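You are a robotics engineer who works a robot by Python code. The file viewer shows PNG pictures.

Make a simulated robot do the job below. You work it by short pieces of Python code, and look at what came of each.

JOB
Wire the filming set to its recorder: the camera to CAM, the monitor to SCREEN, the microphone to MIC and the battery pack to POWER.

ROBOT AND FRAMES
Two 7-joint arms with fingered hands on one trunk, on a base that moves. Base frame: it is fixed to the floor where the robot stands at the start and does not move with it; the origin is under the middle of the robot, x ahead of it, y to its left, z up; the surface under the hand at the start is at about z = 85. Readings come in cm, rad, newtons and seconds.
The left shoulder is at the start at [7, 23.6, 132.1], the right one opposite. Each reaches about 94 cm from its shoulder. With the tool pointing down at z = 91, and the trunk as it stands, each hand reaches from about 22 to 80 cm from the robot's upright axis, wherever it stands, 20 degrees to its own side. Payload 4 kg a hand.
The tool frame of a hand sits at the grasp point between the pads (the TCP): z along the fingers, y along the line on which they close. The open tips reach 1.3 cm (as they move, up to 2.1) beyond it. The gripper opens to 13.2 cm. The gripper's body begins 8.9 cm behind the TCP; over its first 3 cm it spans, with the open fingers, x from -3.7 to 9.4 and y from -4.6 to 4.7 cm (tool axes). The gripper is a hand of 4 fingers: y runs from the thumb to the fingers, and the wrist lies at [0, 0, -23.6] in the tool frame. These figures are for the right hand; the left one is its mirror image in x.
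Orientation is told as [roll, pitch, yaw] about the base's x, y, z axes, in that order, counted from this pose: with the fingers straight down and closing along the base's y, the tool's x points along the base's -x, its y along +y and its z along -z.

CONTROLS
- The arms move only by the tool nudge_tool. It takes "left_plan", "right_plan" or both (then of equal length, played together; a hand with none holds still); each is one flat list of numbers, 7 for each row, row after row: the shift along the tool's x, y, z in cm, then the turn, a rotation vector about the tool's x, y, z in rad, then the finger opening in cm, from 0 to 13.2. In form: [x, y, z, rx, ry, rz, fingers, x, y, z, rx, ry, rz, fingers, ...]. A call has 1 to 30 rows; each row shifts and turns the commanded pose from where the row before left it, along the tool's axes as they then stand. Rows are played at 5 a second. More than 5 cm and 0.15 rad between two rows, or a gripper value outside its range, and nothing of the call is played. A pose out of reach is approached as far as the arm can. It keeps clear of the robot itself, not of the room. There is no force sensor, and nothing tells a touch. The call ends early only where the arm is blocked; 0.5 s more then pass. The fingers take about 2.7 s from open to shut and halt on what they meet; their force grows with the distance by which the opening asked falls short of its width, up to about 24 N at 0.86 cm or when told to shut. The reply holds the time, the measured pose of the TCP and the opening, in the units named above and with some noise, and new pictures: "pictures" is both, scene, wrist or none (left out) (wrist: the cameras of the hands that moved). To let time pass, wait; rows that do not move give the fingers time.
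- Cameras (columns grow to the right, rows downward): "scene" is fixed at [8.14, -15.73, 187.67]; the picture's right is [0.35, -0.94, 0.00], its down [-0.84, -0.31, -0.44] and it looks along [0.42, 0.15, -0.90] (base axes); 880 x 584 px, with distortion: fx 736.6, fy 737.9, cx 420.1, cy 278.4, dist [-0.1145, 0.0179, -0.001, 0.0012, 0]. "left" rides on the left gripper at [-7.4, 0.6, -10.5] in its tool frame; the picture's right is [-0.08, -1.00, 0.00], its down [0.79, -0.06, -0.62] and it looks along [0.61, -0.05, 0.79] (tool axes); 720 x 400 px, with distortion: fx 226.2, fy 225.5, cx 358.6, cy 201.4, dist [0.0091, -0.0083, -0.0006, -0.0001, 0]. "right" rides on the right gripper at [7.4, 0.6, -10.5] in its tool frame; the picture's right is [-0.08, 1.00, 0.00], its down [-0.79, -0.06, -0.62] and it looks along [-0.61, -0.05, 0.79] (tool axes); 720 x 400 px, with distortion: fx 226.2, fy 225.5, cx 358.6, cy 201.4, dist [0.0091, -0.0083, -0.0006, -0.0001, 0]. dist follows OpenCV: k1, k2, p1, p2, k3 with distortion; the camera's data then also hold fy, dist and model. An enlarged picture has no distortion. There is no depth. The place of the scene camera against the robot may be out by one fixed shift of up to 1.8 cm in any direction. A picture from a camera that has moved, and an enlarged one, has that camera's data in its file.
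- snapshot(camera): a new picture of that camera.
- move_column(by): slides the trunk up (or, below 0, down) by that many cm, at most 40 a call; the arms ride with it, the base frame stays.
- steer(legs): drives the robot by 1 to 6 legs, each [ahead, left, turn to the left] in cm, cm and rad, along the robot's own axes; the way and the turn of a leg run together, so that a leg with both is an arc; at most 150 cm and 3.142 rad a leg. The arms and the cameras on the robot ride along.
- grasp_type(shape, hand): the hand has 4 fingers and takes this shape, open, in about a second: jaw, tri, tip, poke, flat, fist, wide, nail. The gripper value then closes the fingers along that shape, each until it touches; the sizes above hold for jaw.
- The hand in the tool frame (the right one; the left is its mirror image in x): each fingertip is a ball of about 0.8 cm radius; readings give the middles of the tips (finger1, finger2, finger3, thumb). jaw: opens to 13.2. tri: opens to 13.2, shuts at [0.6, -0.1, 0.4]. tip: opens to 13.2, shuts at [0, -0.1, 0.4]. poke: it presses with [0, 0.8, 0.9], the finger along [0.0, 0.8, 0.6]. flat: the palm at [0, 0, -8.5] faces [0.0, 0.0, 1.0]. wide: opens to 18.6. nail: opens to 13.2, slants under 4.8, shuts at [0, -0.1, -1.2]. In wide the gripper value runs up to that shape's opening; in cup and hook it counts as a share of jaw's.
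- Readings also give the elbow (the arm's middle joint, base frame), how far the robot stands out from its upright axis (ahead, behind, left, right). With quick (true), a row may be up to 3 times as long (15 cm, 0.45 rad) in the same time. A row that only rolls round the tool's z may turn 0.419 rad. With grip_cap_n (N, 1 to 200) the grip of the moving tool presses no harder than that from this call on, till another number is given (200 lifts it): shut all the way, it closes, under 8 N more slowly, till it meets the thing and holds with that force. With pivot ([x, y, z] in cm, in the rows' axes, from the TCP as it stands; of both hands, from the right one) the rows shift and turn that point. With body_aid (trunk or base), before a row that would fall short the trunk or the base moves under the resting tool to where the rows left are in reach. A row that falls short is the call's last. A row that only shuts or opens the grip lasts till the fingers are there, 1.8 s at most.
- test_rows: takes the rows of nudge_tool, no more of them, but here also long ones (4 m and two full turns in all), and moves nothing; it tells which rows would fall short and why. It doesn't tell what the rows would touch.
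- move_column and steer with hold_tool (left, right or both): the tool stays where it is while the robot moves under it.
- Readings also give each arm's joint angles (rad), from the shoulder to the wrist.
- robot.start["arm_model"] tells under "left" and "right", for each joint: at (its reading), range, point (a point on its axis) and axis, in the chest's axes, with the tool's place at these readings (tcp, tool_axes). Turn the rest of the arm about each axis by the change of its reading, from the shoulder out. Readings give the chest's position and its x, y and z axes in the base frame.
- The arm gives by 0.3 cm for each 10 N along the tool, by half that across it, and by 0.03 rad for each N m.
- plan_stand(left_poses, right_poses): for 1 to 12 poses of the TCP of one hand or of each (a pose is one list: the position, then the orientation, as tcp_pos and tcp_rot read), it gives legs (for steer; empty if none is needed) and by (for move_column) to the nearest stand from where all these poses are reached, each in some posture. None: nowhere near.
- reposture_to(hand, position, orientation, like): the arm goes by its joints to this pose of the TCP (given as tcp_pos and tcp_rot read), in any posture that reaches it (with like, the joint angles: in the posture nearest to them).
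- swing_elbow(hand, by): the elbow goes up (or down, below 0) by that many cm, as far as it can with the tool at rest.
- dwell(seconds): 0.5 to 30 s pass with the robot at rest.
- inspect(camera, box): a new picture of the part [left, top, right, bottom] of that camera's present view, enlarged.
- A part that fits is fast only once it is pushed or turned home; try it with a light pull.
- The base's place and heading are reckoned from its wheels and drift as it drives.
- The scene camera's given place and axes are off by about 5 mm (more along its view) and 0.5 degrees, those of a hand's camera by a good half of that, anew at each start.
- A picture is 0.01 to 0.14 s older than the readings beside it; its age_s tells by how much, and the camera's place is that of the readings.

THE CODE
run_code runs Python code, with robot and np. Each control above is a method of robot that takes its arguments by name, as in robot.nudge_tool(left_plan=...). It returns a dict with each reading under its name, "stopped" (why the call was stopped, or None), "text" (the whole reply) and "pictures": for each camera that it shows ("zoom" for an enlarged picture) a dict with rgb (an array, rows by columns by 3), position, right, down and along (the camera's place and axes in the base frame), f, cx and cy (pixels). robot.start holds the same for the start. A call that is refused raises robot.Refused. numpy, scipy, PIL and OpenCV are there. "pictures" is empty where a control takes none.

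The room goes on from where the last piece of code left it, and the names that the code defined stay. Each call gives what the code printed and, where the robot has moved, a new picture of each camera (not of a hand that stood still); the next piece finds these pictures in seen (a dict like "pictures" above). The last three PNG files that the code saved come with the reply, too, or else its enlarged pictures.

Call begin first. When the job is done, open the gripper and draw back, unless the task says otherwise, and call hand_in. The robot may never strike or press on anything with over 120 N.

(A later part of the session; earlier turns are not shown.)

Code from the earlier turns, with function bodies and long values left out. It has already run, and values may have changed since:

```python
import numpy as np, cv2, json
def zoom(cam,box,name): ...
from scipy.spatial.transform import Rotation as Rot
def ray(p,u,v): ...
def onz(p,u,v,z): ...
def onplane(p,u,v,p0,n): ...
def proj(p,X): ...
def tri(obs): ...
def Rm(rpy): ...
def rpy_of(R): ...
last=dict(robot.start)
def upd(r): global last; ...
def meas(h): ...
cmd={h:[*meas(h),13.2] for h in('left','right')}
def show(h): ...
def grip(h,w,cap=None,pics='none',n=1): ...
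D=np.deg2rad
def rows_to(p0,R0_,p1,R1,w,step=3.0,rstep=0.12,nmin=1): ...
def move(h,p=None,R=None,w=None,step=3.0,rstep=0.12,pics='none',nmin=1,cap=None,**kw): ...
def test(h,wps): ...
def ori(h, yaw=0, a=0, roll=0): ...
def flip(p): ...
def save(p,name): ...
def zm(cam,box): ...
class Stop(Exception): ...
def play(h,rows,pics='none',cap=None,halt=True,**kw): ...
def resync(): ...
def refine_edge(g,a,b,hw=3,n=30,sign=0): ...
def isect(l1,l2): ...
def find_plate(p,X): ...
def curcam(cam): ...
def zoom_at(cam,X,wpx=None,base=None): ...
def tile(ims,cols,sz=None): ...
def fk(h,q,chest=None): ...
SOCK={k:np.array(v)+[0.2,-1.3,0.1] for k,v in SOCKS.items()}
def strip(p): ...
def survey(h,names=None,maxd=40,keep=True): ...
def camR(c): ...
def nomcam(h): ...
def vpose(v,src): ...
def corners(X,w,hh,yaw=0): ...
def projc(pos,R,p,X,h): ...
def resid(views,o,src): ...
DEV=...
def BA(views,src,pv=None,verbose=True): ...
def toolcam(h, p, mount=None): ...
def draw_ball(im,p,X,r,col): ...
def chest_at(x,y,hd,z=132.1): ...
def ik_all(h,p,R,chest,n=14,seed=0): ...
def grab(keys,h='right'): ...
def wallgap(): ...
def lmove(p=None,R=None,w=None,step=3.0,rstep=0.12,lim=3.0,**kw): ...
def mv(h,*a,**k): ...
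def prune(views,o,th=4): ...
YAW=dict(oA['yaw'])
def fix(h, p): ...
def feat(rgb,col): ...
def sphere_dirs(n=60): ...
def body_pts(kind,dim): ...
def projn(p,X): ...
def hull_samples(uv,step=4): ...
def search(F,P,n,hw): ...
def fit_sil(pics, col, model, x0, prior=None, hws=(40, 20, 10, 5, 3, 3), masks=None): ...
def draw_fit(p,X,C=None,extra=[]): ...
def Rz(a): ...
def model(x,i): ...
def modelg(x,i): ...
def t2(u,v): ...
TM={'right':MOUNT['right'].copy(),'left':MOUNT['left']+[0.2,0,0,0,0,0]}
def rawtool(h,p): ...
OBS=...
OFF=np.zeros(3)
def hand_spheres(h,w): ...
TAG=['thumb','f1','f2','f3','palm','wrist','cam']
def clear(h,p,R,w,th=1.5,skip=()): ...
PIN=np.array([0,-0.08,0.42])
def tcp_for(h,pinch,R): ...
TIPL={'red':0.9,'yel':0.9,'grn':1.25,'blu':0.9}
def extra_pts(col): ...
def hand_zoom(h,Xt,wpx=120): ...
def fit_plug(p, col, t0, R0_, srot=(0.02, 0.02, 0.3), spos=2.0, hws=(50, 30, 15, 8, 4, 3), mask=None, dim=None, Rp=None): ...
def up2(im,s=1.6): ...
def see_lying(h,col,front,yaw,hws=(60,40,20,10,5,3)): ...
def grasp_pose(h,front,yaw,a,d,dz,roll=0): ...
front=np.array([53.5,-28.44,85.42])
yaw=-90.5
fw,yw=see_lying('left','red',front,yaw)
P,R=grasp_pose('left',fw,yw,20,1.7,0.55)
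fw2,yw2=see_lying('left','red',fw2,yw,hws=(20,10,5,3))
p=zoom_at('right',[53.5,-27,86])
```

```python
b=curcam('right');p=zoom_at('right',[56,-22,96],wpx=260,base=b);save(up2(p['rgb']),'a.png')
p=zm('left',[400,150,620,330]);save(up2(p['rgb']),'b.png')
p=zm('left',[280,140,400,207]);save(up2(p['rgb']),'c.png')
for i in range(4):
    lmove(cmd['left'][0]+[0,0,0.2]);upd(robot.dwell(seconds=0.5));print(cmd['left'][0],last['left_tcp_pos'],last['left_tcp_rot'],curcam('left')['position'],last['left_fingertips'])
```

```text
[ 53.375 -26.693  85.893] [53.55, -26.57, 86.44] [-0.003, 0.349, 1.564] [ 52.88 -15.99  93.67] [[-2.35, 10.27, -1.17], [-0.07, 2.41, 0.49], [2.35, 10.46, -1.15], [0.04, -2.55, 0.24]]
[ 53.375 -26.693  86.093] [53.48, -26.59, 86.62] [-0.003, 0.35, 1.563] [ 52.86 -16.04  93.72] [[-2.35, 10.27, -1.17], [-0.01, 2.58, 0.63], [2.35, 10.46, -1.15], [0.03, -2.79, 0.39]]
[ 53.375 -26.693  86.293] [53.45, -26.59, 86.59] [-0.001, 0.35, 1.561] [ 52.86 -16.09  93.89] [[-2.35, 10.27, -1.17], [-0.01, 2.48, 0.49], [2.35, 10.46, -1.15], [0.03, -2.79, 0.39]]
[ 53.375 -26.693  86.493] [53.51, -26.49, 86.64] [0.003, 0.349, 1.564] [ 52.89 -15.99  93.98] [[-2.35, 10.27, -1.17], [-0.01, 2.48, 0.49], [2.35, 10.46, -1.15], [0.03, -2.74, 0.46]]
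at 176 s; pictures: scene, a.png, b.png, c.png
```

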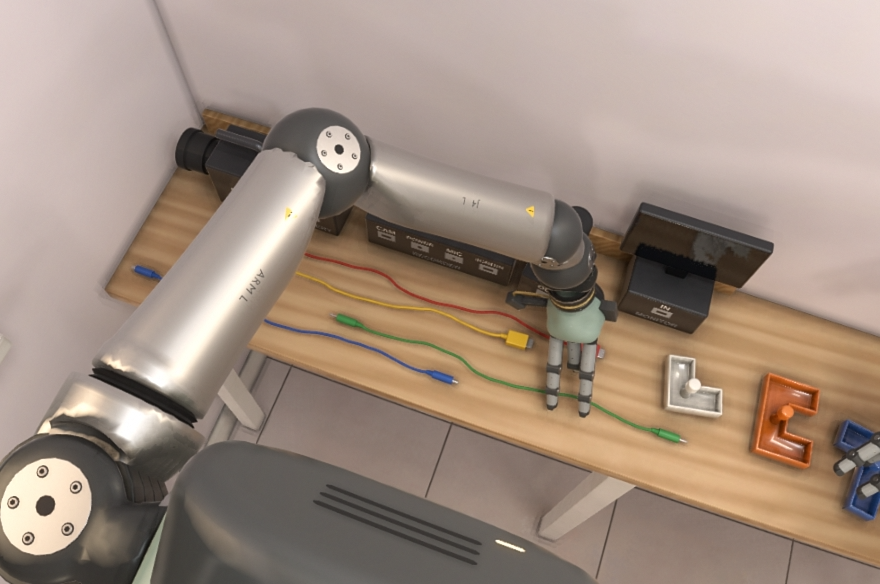

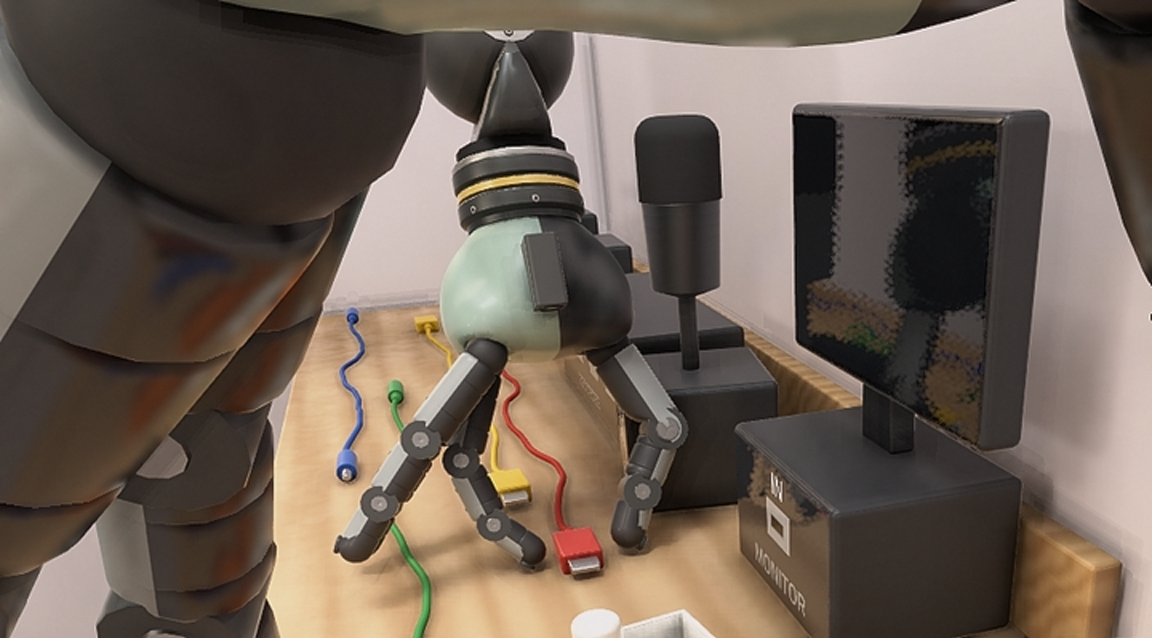

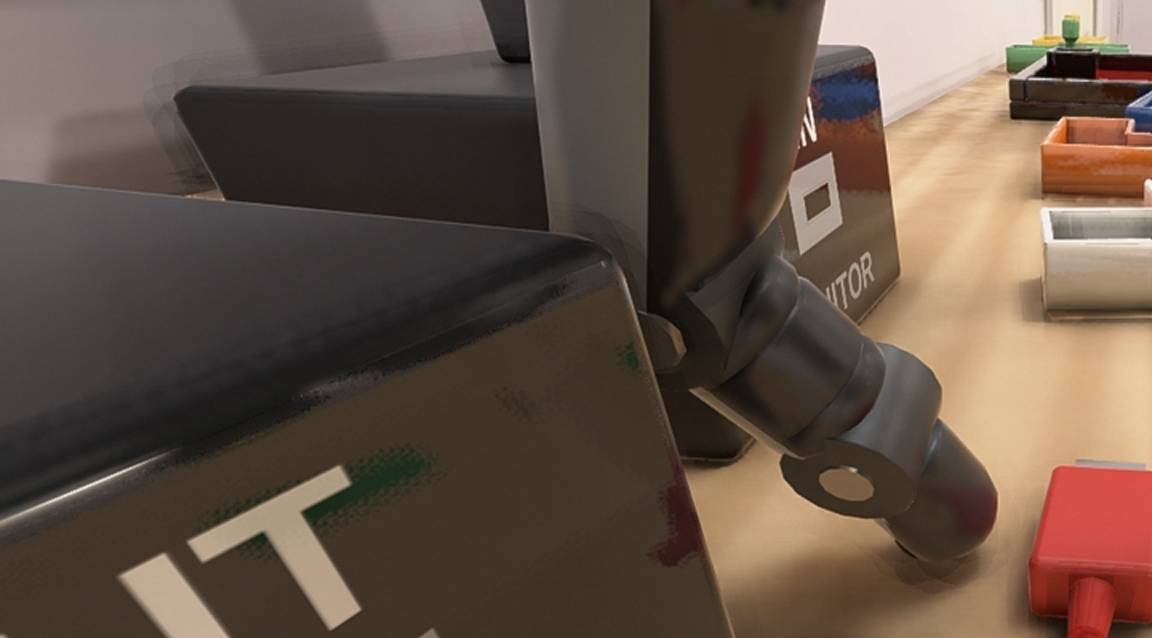

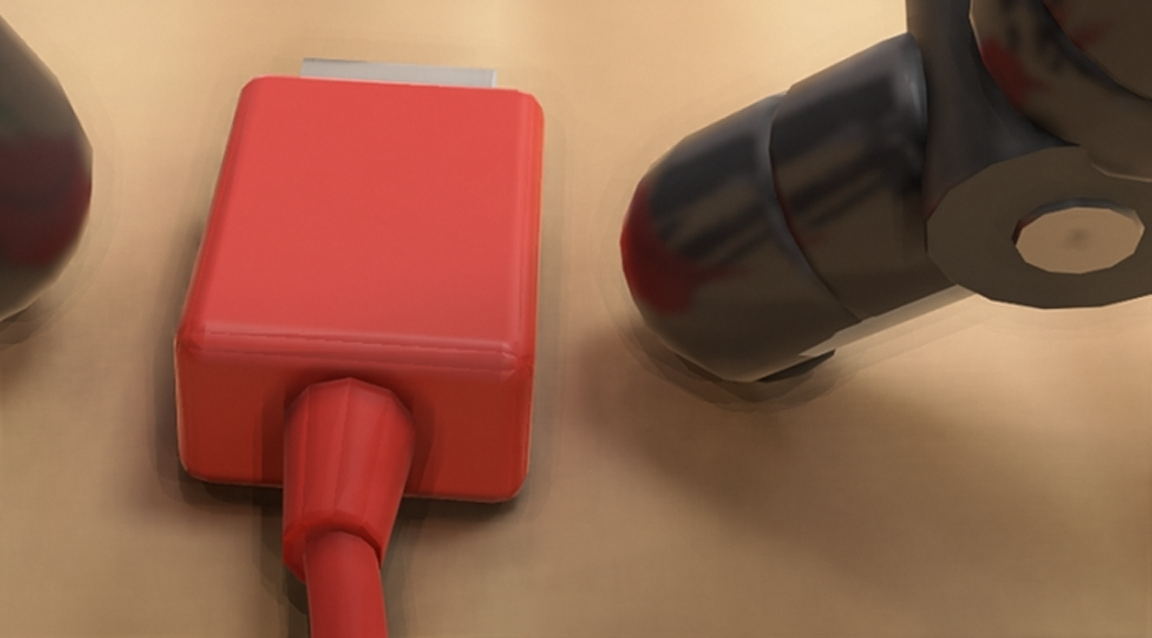

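```python
lmove([53.42,-26.6,86.18],step=0.3)
r=grip('left',1.0,cap=12,n=3);show('left');print(r['left_fingertips'])
p=zoom_at('right',[53.5,-27,86]);save(up2(p['rgb']),'b.png')
p=hand_zoom('left',[0,0,0.8]);save(up2(p['rgb']),'a.png')
```

```text
left pos [ 53.55 -26.43  86.43] rot [-0.003, 0.35, 1.563] w 1.87 cmd [ 53.42 -26.6   86.18] j [1.604, -0.035, -2.204, 1.321, -0.6, 0.223, -0.103] elb [41.76, 6.19, 131.61] t 177.7
[[-2.3, 9.5, -0.61], [-0.05, 1.49, 0.5], [2.32, 9.49, -0.54], [0.06, -1.89, 0.24]]
at 178 s; pictures: scene, left, b.png, a.png
```

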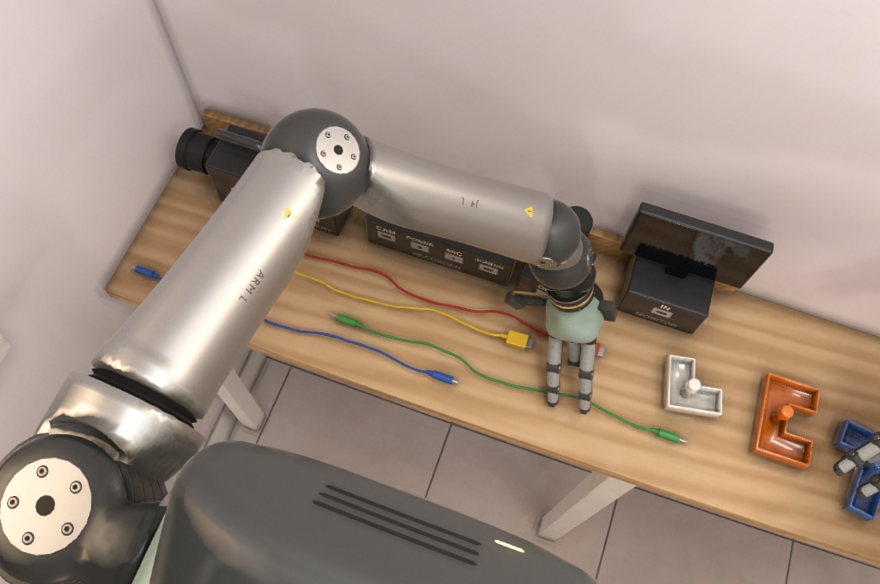

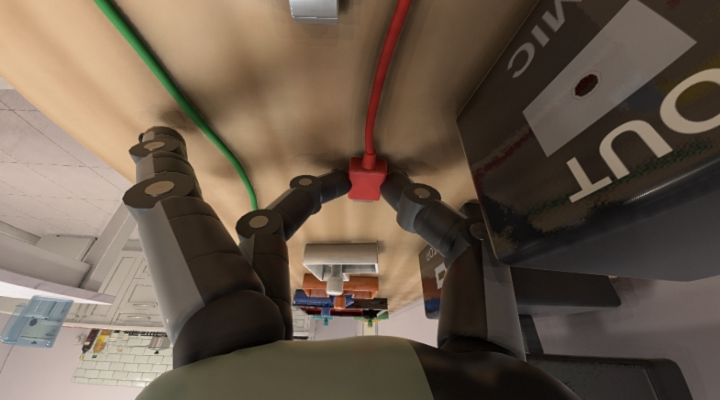

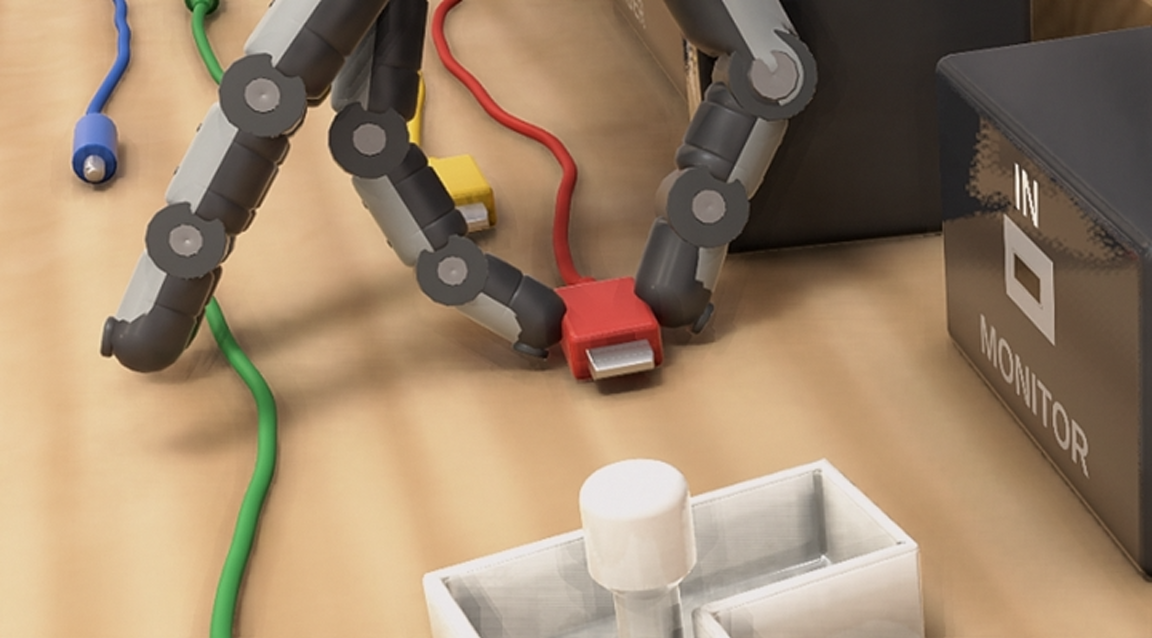

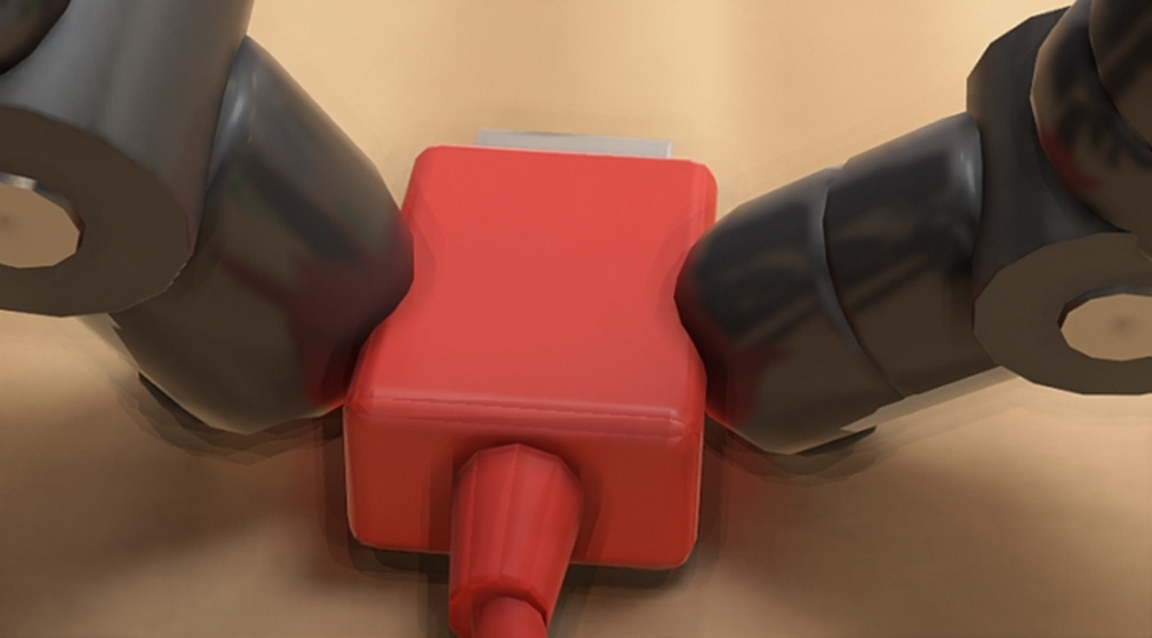

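```python
lmove(cmd['left'][0]+[0,0,2],step=0.6);upd(robot.dwell(seconds=1));show('left');print(last['left_fingertips'])
p1=hand_zoom('left',[0,0,0.8]);q1=zoom_at('right',[53.5,-27,88])
r=grip('left',0.9,cap=200,n=5);upd(robot.dwell(seconds=1));show('left');print(last['left_fingertips'])
p2=hand_zoom('left',[0,0,0.8]);q2=zoom_at('right',[53.5,-27,88])
save(tile([x['rgb'][:396] for x in(p1,q1,p2,q2)],2),'a.png')
```

```text
left pos [ 53.47 -26.67  88.32] rot [0.003, 0.349, 1.565] w 1.67 cmd [ 53.42 -26.6   88.18] j [1.637, -0.024, -2.182, 1.351, -0.625, 0.236, -0.089] elb [41.92, 6.22, 132.49] t 179.9
[[-2.34, 8.11, 0.29], [0.0, 1.62, 0.51], [2.27, 8.02, 0.32], [-0.06, -1.8, 0.22]]
left pos [ 53.47 -26.67  88.32] rot [0.003, 0.349, 1.565] w 1.75 cmd [ 53.42 -26.6   88.18] j [1.637, -0.024, -2.182, 1.351, -0.625, 0.236, -0.089] elb [41.92, 6.22, 132.49] t 182.1
[[-2.3, 7.78, 0.4], [0.02, 1.56, 0.43], [2.27, 7.79, 0.43], [-0.06, -1.8, 0.22]]
at 182 s; pictures: scene, left, a.png
```

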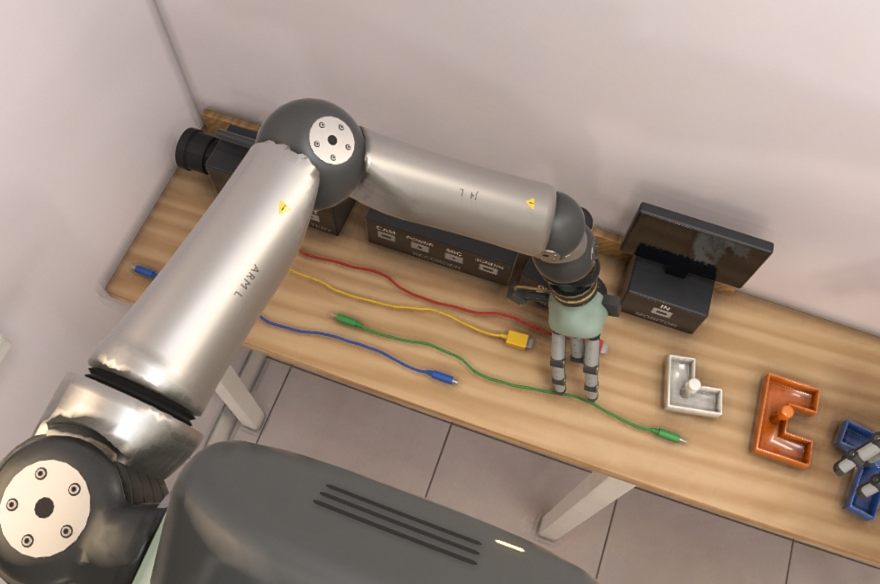

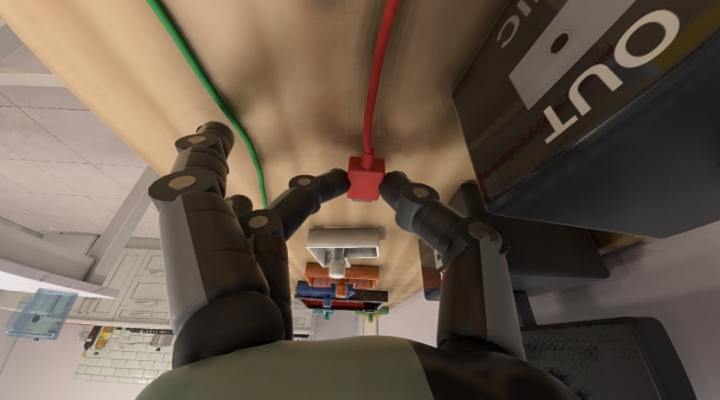

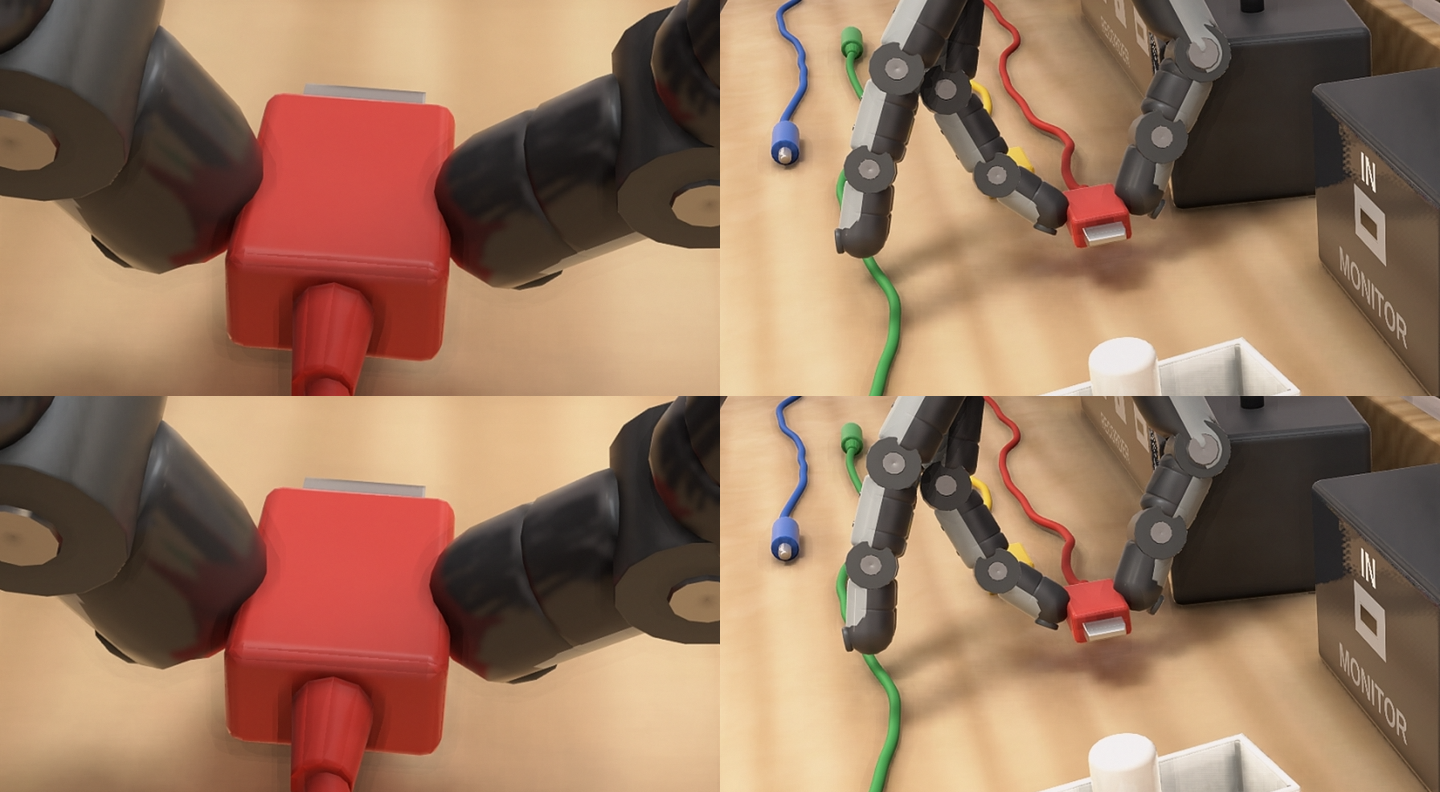

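```python
def hand_spheres(h,w,sq=False):
    s=1 if h=='right' else -1;e=(w-1.2)/2;S=[]
    def cap(a,b,r0,r1,tag):
        for t in np.linspace(0,1,7): S.append((*(np.array(a)*(1-t)+np.array(b)*t),r0*(1-t)+r1*t,tag))
    def chain(P,rs,tag):
        for i in range(3): cap(P[i],P[i+1],rs[i],rs[i+1],tag)
    chain([(0,-3.3,-9.5),(0,-4.6-.55*e,-4.2),(0,-2.3-.9*e,-2.6),(0,-1.5-e,0.35)],[1.3,1.3,1.05,0.9],0)
    chain([(0,3,-9.5),(0,4.05+.55*e,-4.2),(0,2.65+.9*e,-1.15),(0,1.3+e,0.47)],[1.2,1.2,1.0,0.8],2)
    for x,tag in[(2.3*s,1),(-2.3*s,3)]:
        chain([(x,3,-9.5),(x,5.5,-5.2),(x,6.9,-2.2),(x,7.8,0.42)] if sq else [(x,3,-9.5),(x,6.2,-5.7),(x,8.4,-3.1),(x,9.9,-0.85)],[1.2,1.2,1.0,0.82],tag)
    for x in(-2,0,2):
        for y in(-2.7,0,2.7):
            for z in(-10.8,-13): S.append((x,y,z,2.1,4))
    cap((0,0,-16),(0,0,-26),4.0,4.5,5);cap((7.6*s,.6,-10.9),(3*s,.6,-12),2.0,1.2,6)
    return np.array(S)
def clear(h,p,R,w,th=1.5,skip=(),sq=False):
    S=hand_spheres(h,w,sq);X=S[:,:3]@R.T+np.array(p)-OFF;out=[]
    for n,(lo,hi,yaw) in OBS.items():
        lo=np.array(lo);hi=np.array(hi);c=np.array([lo[0],(lo[1]+hi[1])/2,0]);Y=(X-c)@Rz(yaw)+c
        d=np.linalg.norm(np.maximum(0,np.maximum(lo-Y,Y-hi)),axis=1)-S[:,3]
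        for t in range(7):
            m=d[S[:,4]==t].min()
            if m<th and n not in skip: out.append((n,TAG[t],round(float(m),2)))
    return out
def path_clear(h,wps,w,sq=False,th=1.0):
    p,R=cmd[h][0],cmd[h][1];res={}
    for p1,R1 in wps:
        p1=np.array(p1,float);rv=Rot.from_matrix(R.T@R1).as_rotvec()
        for t in np.linspace(0,1,12)[1:]:
            for n,tg,m in clear(h,p+(p1-p)*t,R@Rot.from_rotvec(rv*t).as_matrix(),w,th,sq=sq): res[n,tg]=min(res.get((n,tg),9),m)
        p,R=p1,R1
    print('path clearance',res);return res
INH={}
def in_hand(h,col,t0=None,R0_=None,hws=(30,15,8,4,3),srot=(0.15,0.15,0.15),name='a.png'):
    if t0 is None: t0,R0_=INH[h]
    p=toolcam(h,hand_zoom(h,t0-R0_[:,0]*1.2),TM[h])
    t,Rp,im,st=fit_plug(p,col,t0,R0_,srot=srot,hws=hws);INH[h]=(t,Rp)
    E=Rot.from_matrix(cmd[h][1]@Rp).as_euler('xyz',degrees=True)
    print('in hand',t,'pinch in plug frame',Rp.T@(PIN-t),'world rpy',E,st)
    if name: save(up2(im),name)
    return t,Rp,im
Rl=cmd['left'][1];Rp0=Rl.T@Rz(D(-90.4))
in_hand('left','red',PIN+Rp0@[1.7,0,-0.7],Rp0)
wps=[([53.3,-29,93],Rl),([52.5,-36,97],Rl),([52,-45,98],Rl)]
path_clear('left',wps,1.8,True);test('left',wps)
```

```text
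in hand [ 1.529 -0.159  1.799] pinch in plug frame [-1.89  -0.048  0.82 ] world rpy [  1.018  -1.385 -89.934] [(151, 0.15)]
path clearance {}
left hand would fall short: row 3 (row 3: joint 2 at its end (1 is at the shoulder); short by 2.5 cm and 0.0 rad; no clear posture reaches the last pose from here; it does with the base 10.0 cm ahead and 0.0 to the left; it does with the tool turned by [0.0, -0.244, 0.087] rad about the base axes; with body_aid the robot looks for a place from which the rows are in reach)
left fingertips at the last pose, as now bent (base frame): [[44.2, -42.8, 97.1], [50.5, -45.0, 97.8], [44.2, -47.1, 98.6], [53.8, -45.0, 98.0]]
at 182 s; pictures: scene, a.png
```

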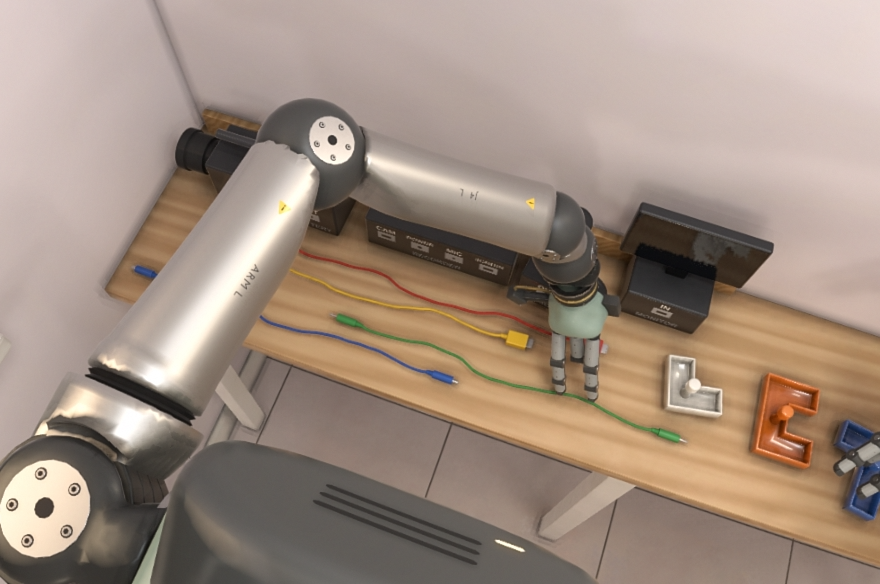

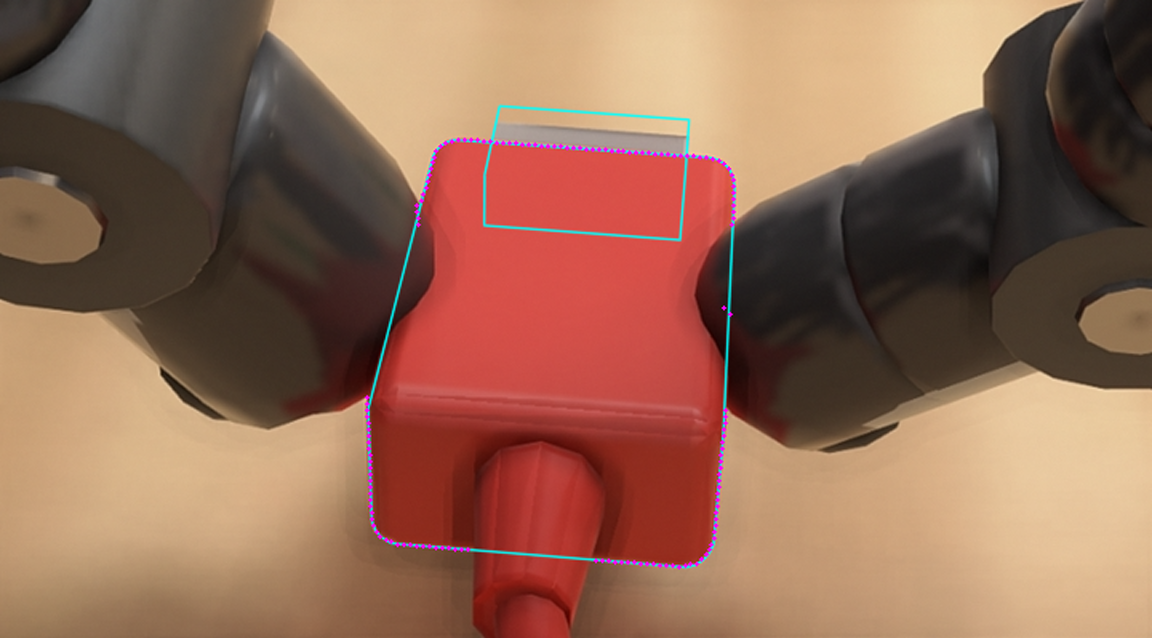

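```python
res=path_clear('left',wps,1.8,True)
if min(list(res.values())+[9])>0.4:
    for p_,R_ in wps: lmove(p_,R_,step=1.5)
    show('left');in_hand('left','red',hws=(15,8,4,3))
    p=zoom_at('right',[53,-5,86],wpx=150);save(up2(p['rgb']),'b.png')
```

```text
path clearance {}
left pos [ 52.11 -42.55  98.05] rot [-0.003, 0.356, 1.56] w 1.7 cmd [ 52. -45.  98.] j [1.552, -0.4, -1.789, 0.843, -1.051, 0.225, -0.264] elb [38.08, -6.66, 131.94] t 188.3
in hand [ 1.531 -0.148  1.751] pinch in plug frame [-1.88  -0.045  0.765] world rpy [  0.739  -1.124 -90.022] [(134, 0.34)]
at 189 s; pictures: scene, left, a.png, b.png
```

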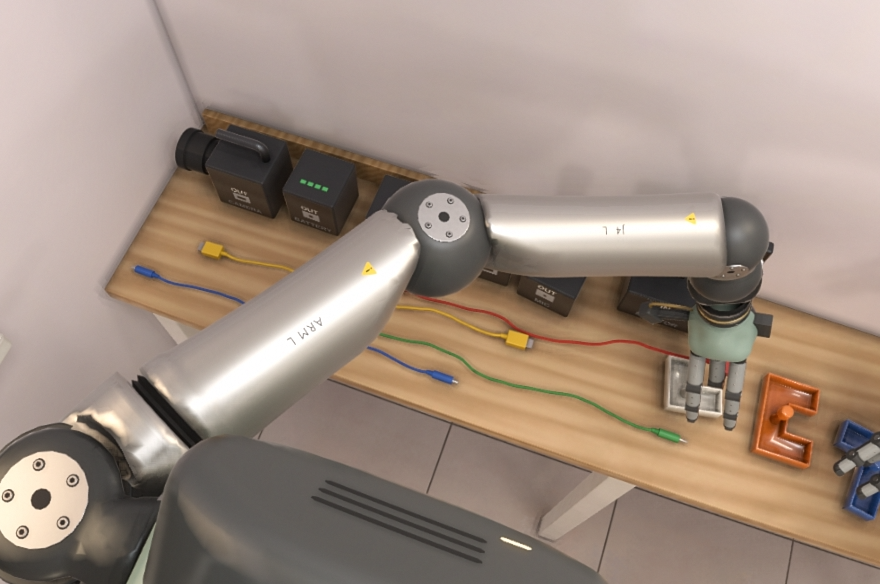

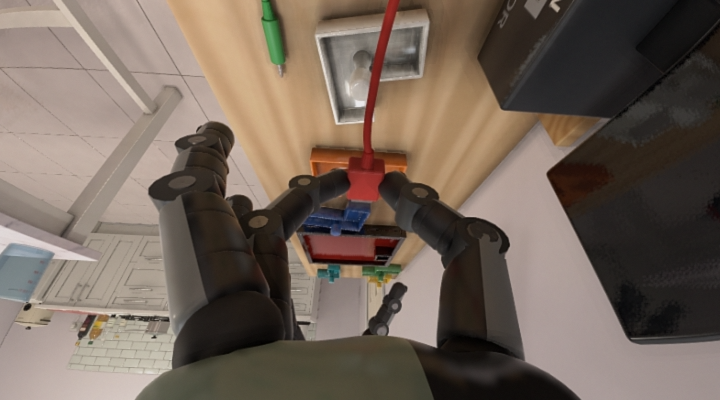

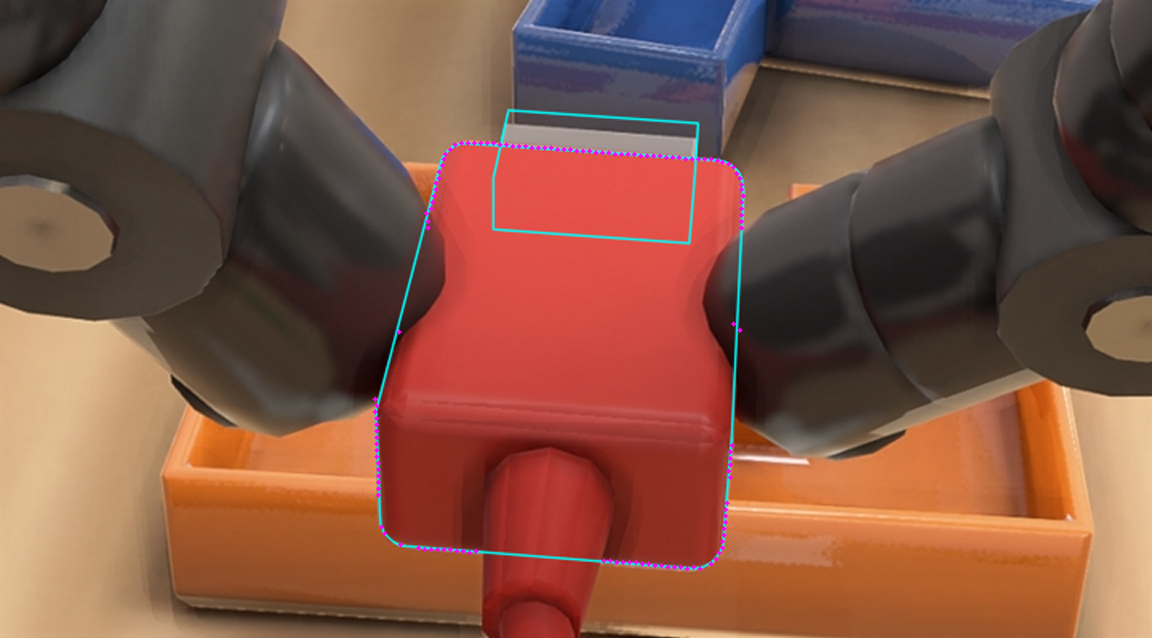

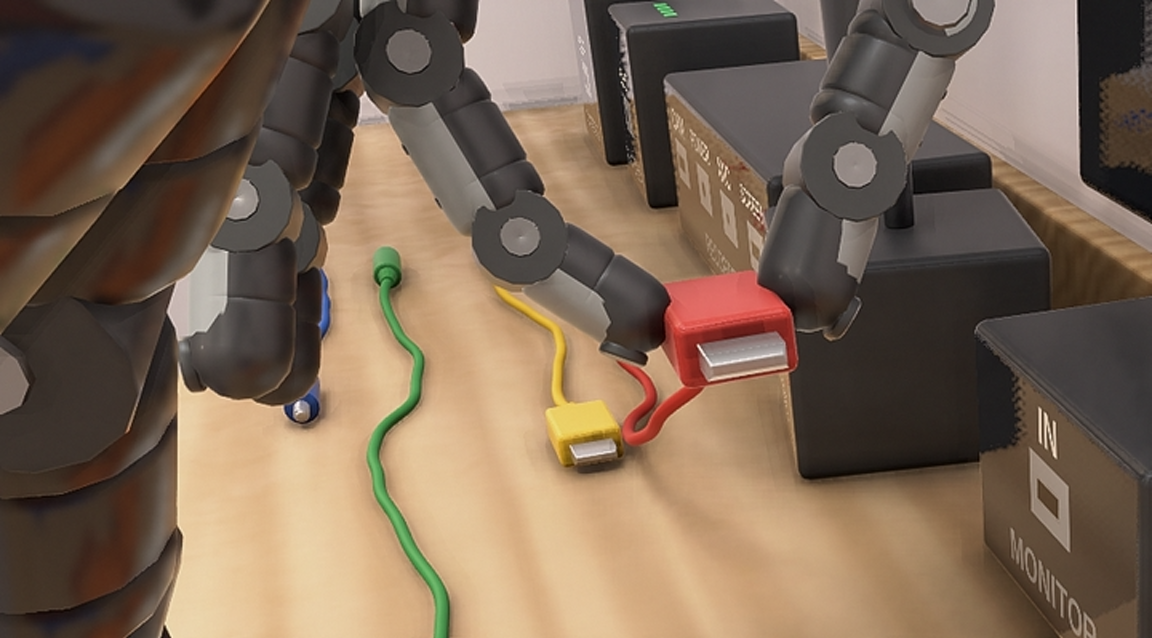

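```python
def play(h,rows,pics='none',cap=None,halt=True,**kw):
    global lasttext
    r=None
    for i in range(0,len(rows),30):
        ch=rows[i:i+30]
        k={h+'_plan':[float(x) for row in ch for x in row],'pictures':pics if i+30>=len(rows) else 'none',**kw}
        if cap: k['grip_cap_n']=cap
        r=upd(robot.nudge_tool(**k));lasttext=r['text']
        for row in ch:
            cmd[h][0]=cmd[h][0]+cmd[h][1]@np.array(row[:3]);cmd[h][1]=cmd[h][1]@Rot.from_rotvec(row[3:6]).as_matrix();cmd[h][2]=row[6]
        if r.get('stopped') or 'short' in r['text']:
            print([l for l in r['text'].split('\n') if 'short' in l or 'stopped' in l])
            cmd[h][0],cmd[h][1]=meas(h);show(h)
            if halt: raise Stop(r['stopped'] or 'short')
            break
    return r
r=robot.nudge_tool(left_plan=[0,0,0,0,0,0,0.9],pictures='none');upd(r);print(r['text'][:300]);show('left')
r=robot.test_rows(left_plan=[0,0,0,0,0,0,0.9]);print(r['text'])
```

```text
time_s: 188.8
left_tcp_pos: [52.12, -42.55, 98.04]
left_tcp_rot: [-0.003, 0.356, 1.56]
left_width: 1.7
left_shape: tip
left_fingertips: [[-2.3, 7.78, 0.4], [0.02, 1.56, 0.43], [2.27, 7.79, 0.43], [-0.06, -1.8, 0.22]]
left_joint angles: [1.552, -0.4, -1.789, 0.843, -1.051, 0.225, -0.264]
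left_elbow: 
left pos [ 52.12 -42.55  98.04] rot [-0.003, 0.356, 1.56] w 1.7 cmd [ 52. -45.  98.] j [1.552, -0.4, -1.789, 0.843, -1.051, 0.225, -0.264] elb [38.08, -6.66, 131.94] t 188.8
every row is in reach
left fingertips at the last pose, as now bent (base frame): [[44.3, -40.6, 96.8], [50.6, -42.8, 97.5], [44.2, -44.9, 98.4], [53.9, -42.7, 97.7]]
at 189 s; pictures: scene
```

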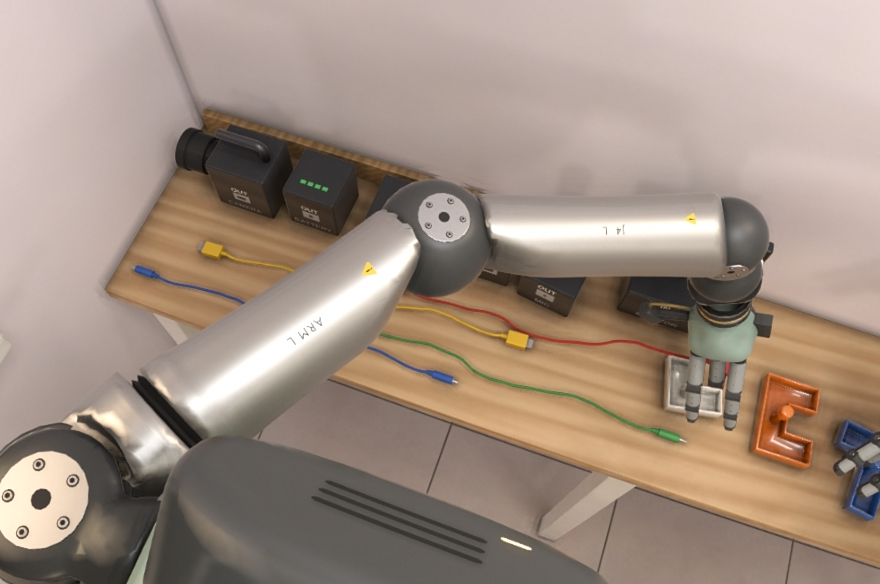

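```python
resync()
r=upd(robot.steer(legs=[[0,-12,0]],hold_tool='both'));upd(robot.dwell(seconds=1.5));print(r['text'][:200]);resync();show('left');show('right');print(last['robot x, y, heading'])
def target(h,name,gap,dy=0,dz=0,sock=None):
    # TCP pose that puts the held plug's tip `gap` cm before the socket
    t,Rp=INH[h];Rs=Rz(YAW[DEV[name]]);S=SOCK[name] if sock is None else sock
    R=Rs@Rp.T;front=S+Rs@np.array([-gap-TIPL[HELD[h]],dy,dz]);return front-R@t,R
HELD={'left':'red'}
Pm,Rm_=target('left','monitor',2.0);print(Pm,rpy_of(Rm_))
wps=[([52.5,-37,98],ori('left',-70,20)),([53.5,-35,97],ori('left',-20,20)),(Pm+[0,0,4],Rm_),(Pm,Rm_),target('left','monitor',-0.9)]
path_clear('left',wps,1.8,True);test('left',wps)
```

```text
time_s: 192.3
left_tcp_pos: [52.08, -42.63, 98.02]
left_tcp_rot: [-0.003, 0.357, 1.557]
left_width: 1.7
left_shape: tip
left_fingertips: [[-2.3, 7.78, 0.4], [0.02, 1.56, 0.43], [2.27, 7.79, 0.43], [-0
left pos [ 52.08 -42.6   98.03] rot [-0.003, 0.357, 1.557] w 1.7 cmd [ 52.08 -42.6   98.03] j [1.545, 0.009, -1.717, 1.356, -1.07, 0.079, -0.216] elb [41.73, -4.85, 131.93] t 193.9
right pos [ 51.05 -61.77  99.86] rot [0.002, -0.436, 1.31] w 13.21 cmd [ 51.05 -61.77  99.86] j [1.733, 1.272, -1.908, 1.747, -1.08, 0.333, -0.792] elb [19.89, -81.65, 134.5] t 193.9
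[-0.01, -25.89, -0.0]
[ 56.362 -35.486  89.951] [0.014 0.33  3.139]
path clearance {('knob', 'f1'): 0.22, ('white', 'f1'): 0.69, ('monbase', 'f3'): 0.53, ('monbase', 'thumb'): 0.99}
every row is in reach
left fingertips at the last pose, as now bent (base frame): [[57.1, -43.3, 88.9], [59.4, -37.0, 89.4], [61.5, -43.3, 90.4], [59.3, -33.7, 89.6]]
at 194 s; pictures: scene
```

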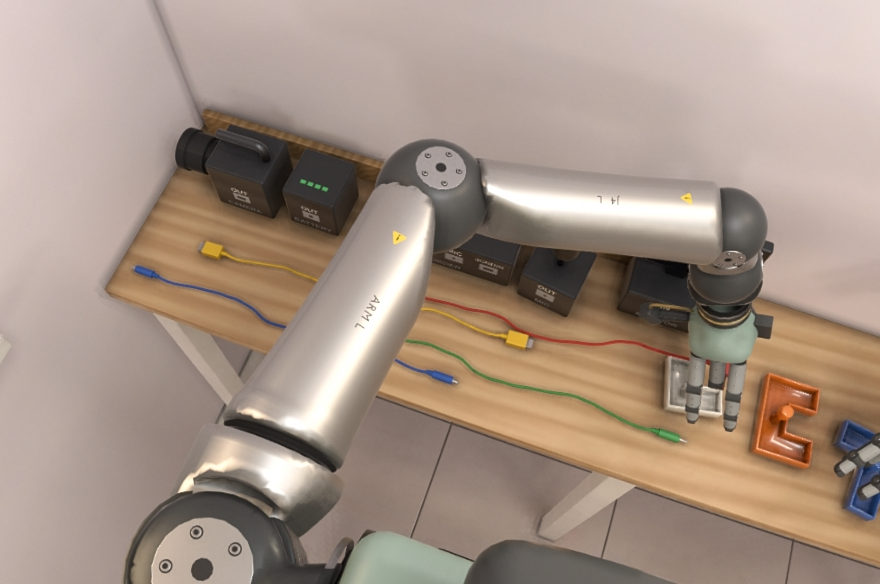

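```python
Pm,Rm_=target('left','monitor',1.5)
for p_,R_ in [([52.5,-37,98],ori('left',-70,20)),([53.5,-35,97],ori('left',-20,20)),(Pm+[0,0,4],Rm_)]: lmove(p_,R_,step=1.5,rstep=0.08)
upd(robot.dwell(seconds=0.5));show('left')
in_hand('left','red',hws=(15,8,4,3))
p=zoom_at('right',[58,-35.4,90.5],wpx=120);save(up2(p['rgb']),'b.png')
```

```text
left pos [ 56.9  -35.43  93.89] rot [0.011, 0.331, 3.134] w 1.7 cmd [ 56.862 -35.487  93.951] j [1.587, -0.089, -1.866, 1.361, -1.232, -0.255, 1.45] elb [41.63, -8.16, 131.83] t 201.3
in hand [ 1.575 -0.156  1.751] pinch in plug frame [-1.898 -0.04   0.808] world rpy [ 0.592 -1.728  0.108] [(155, 0.21)]
at 201 s; pictures: scene, left, a.png, b.png
```

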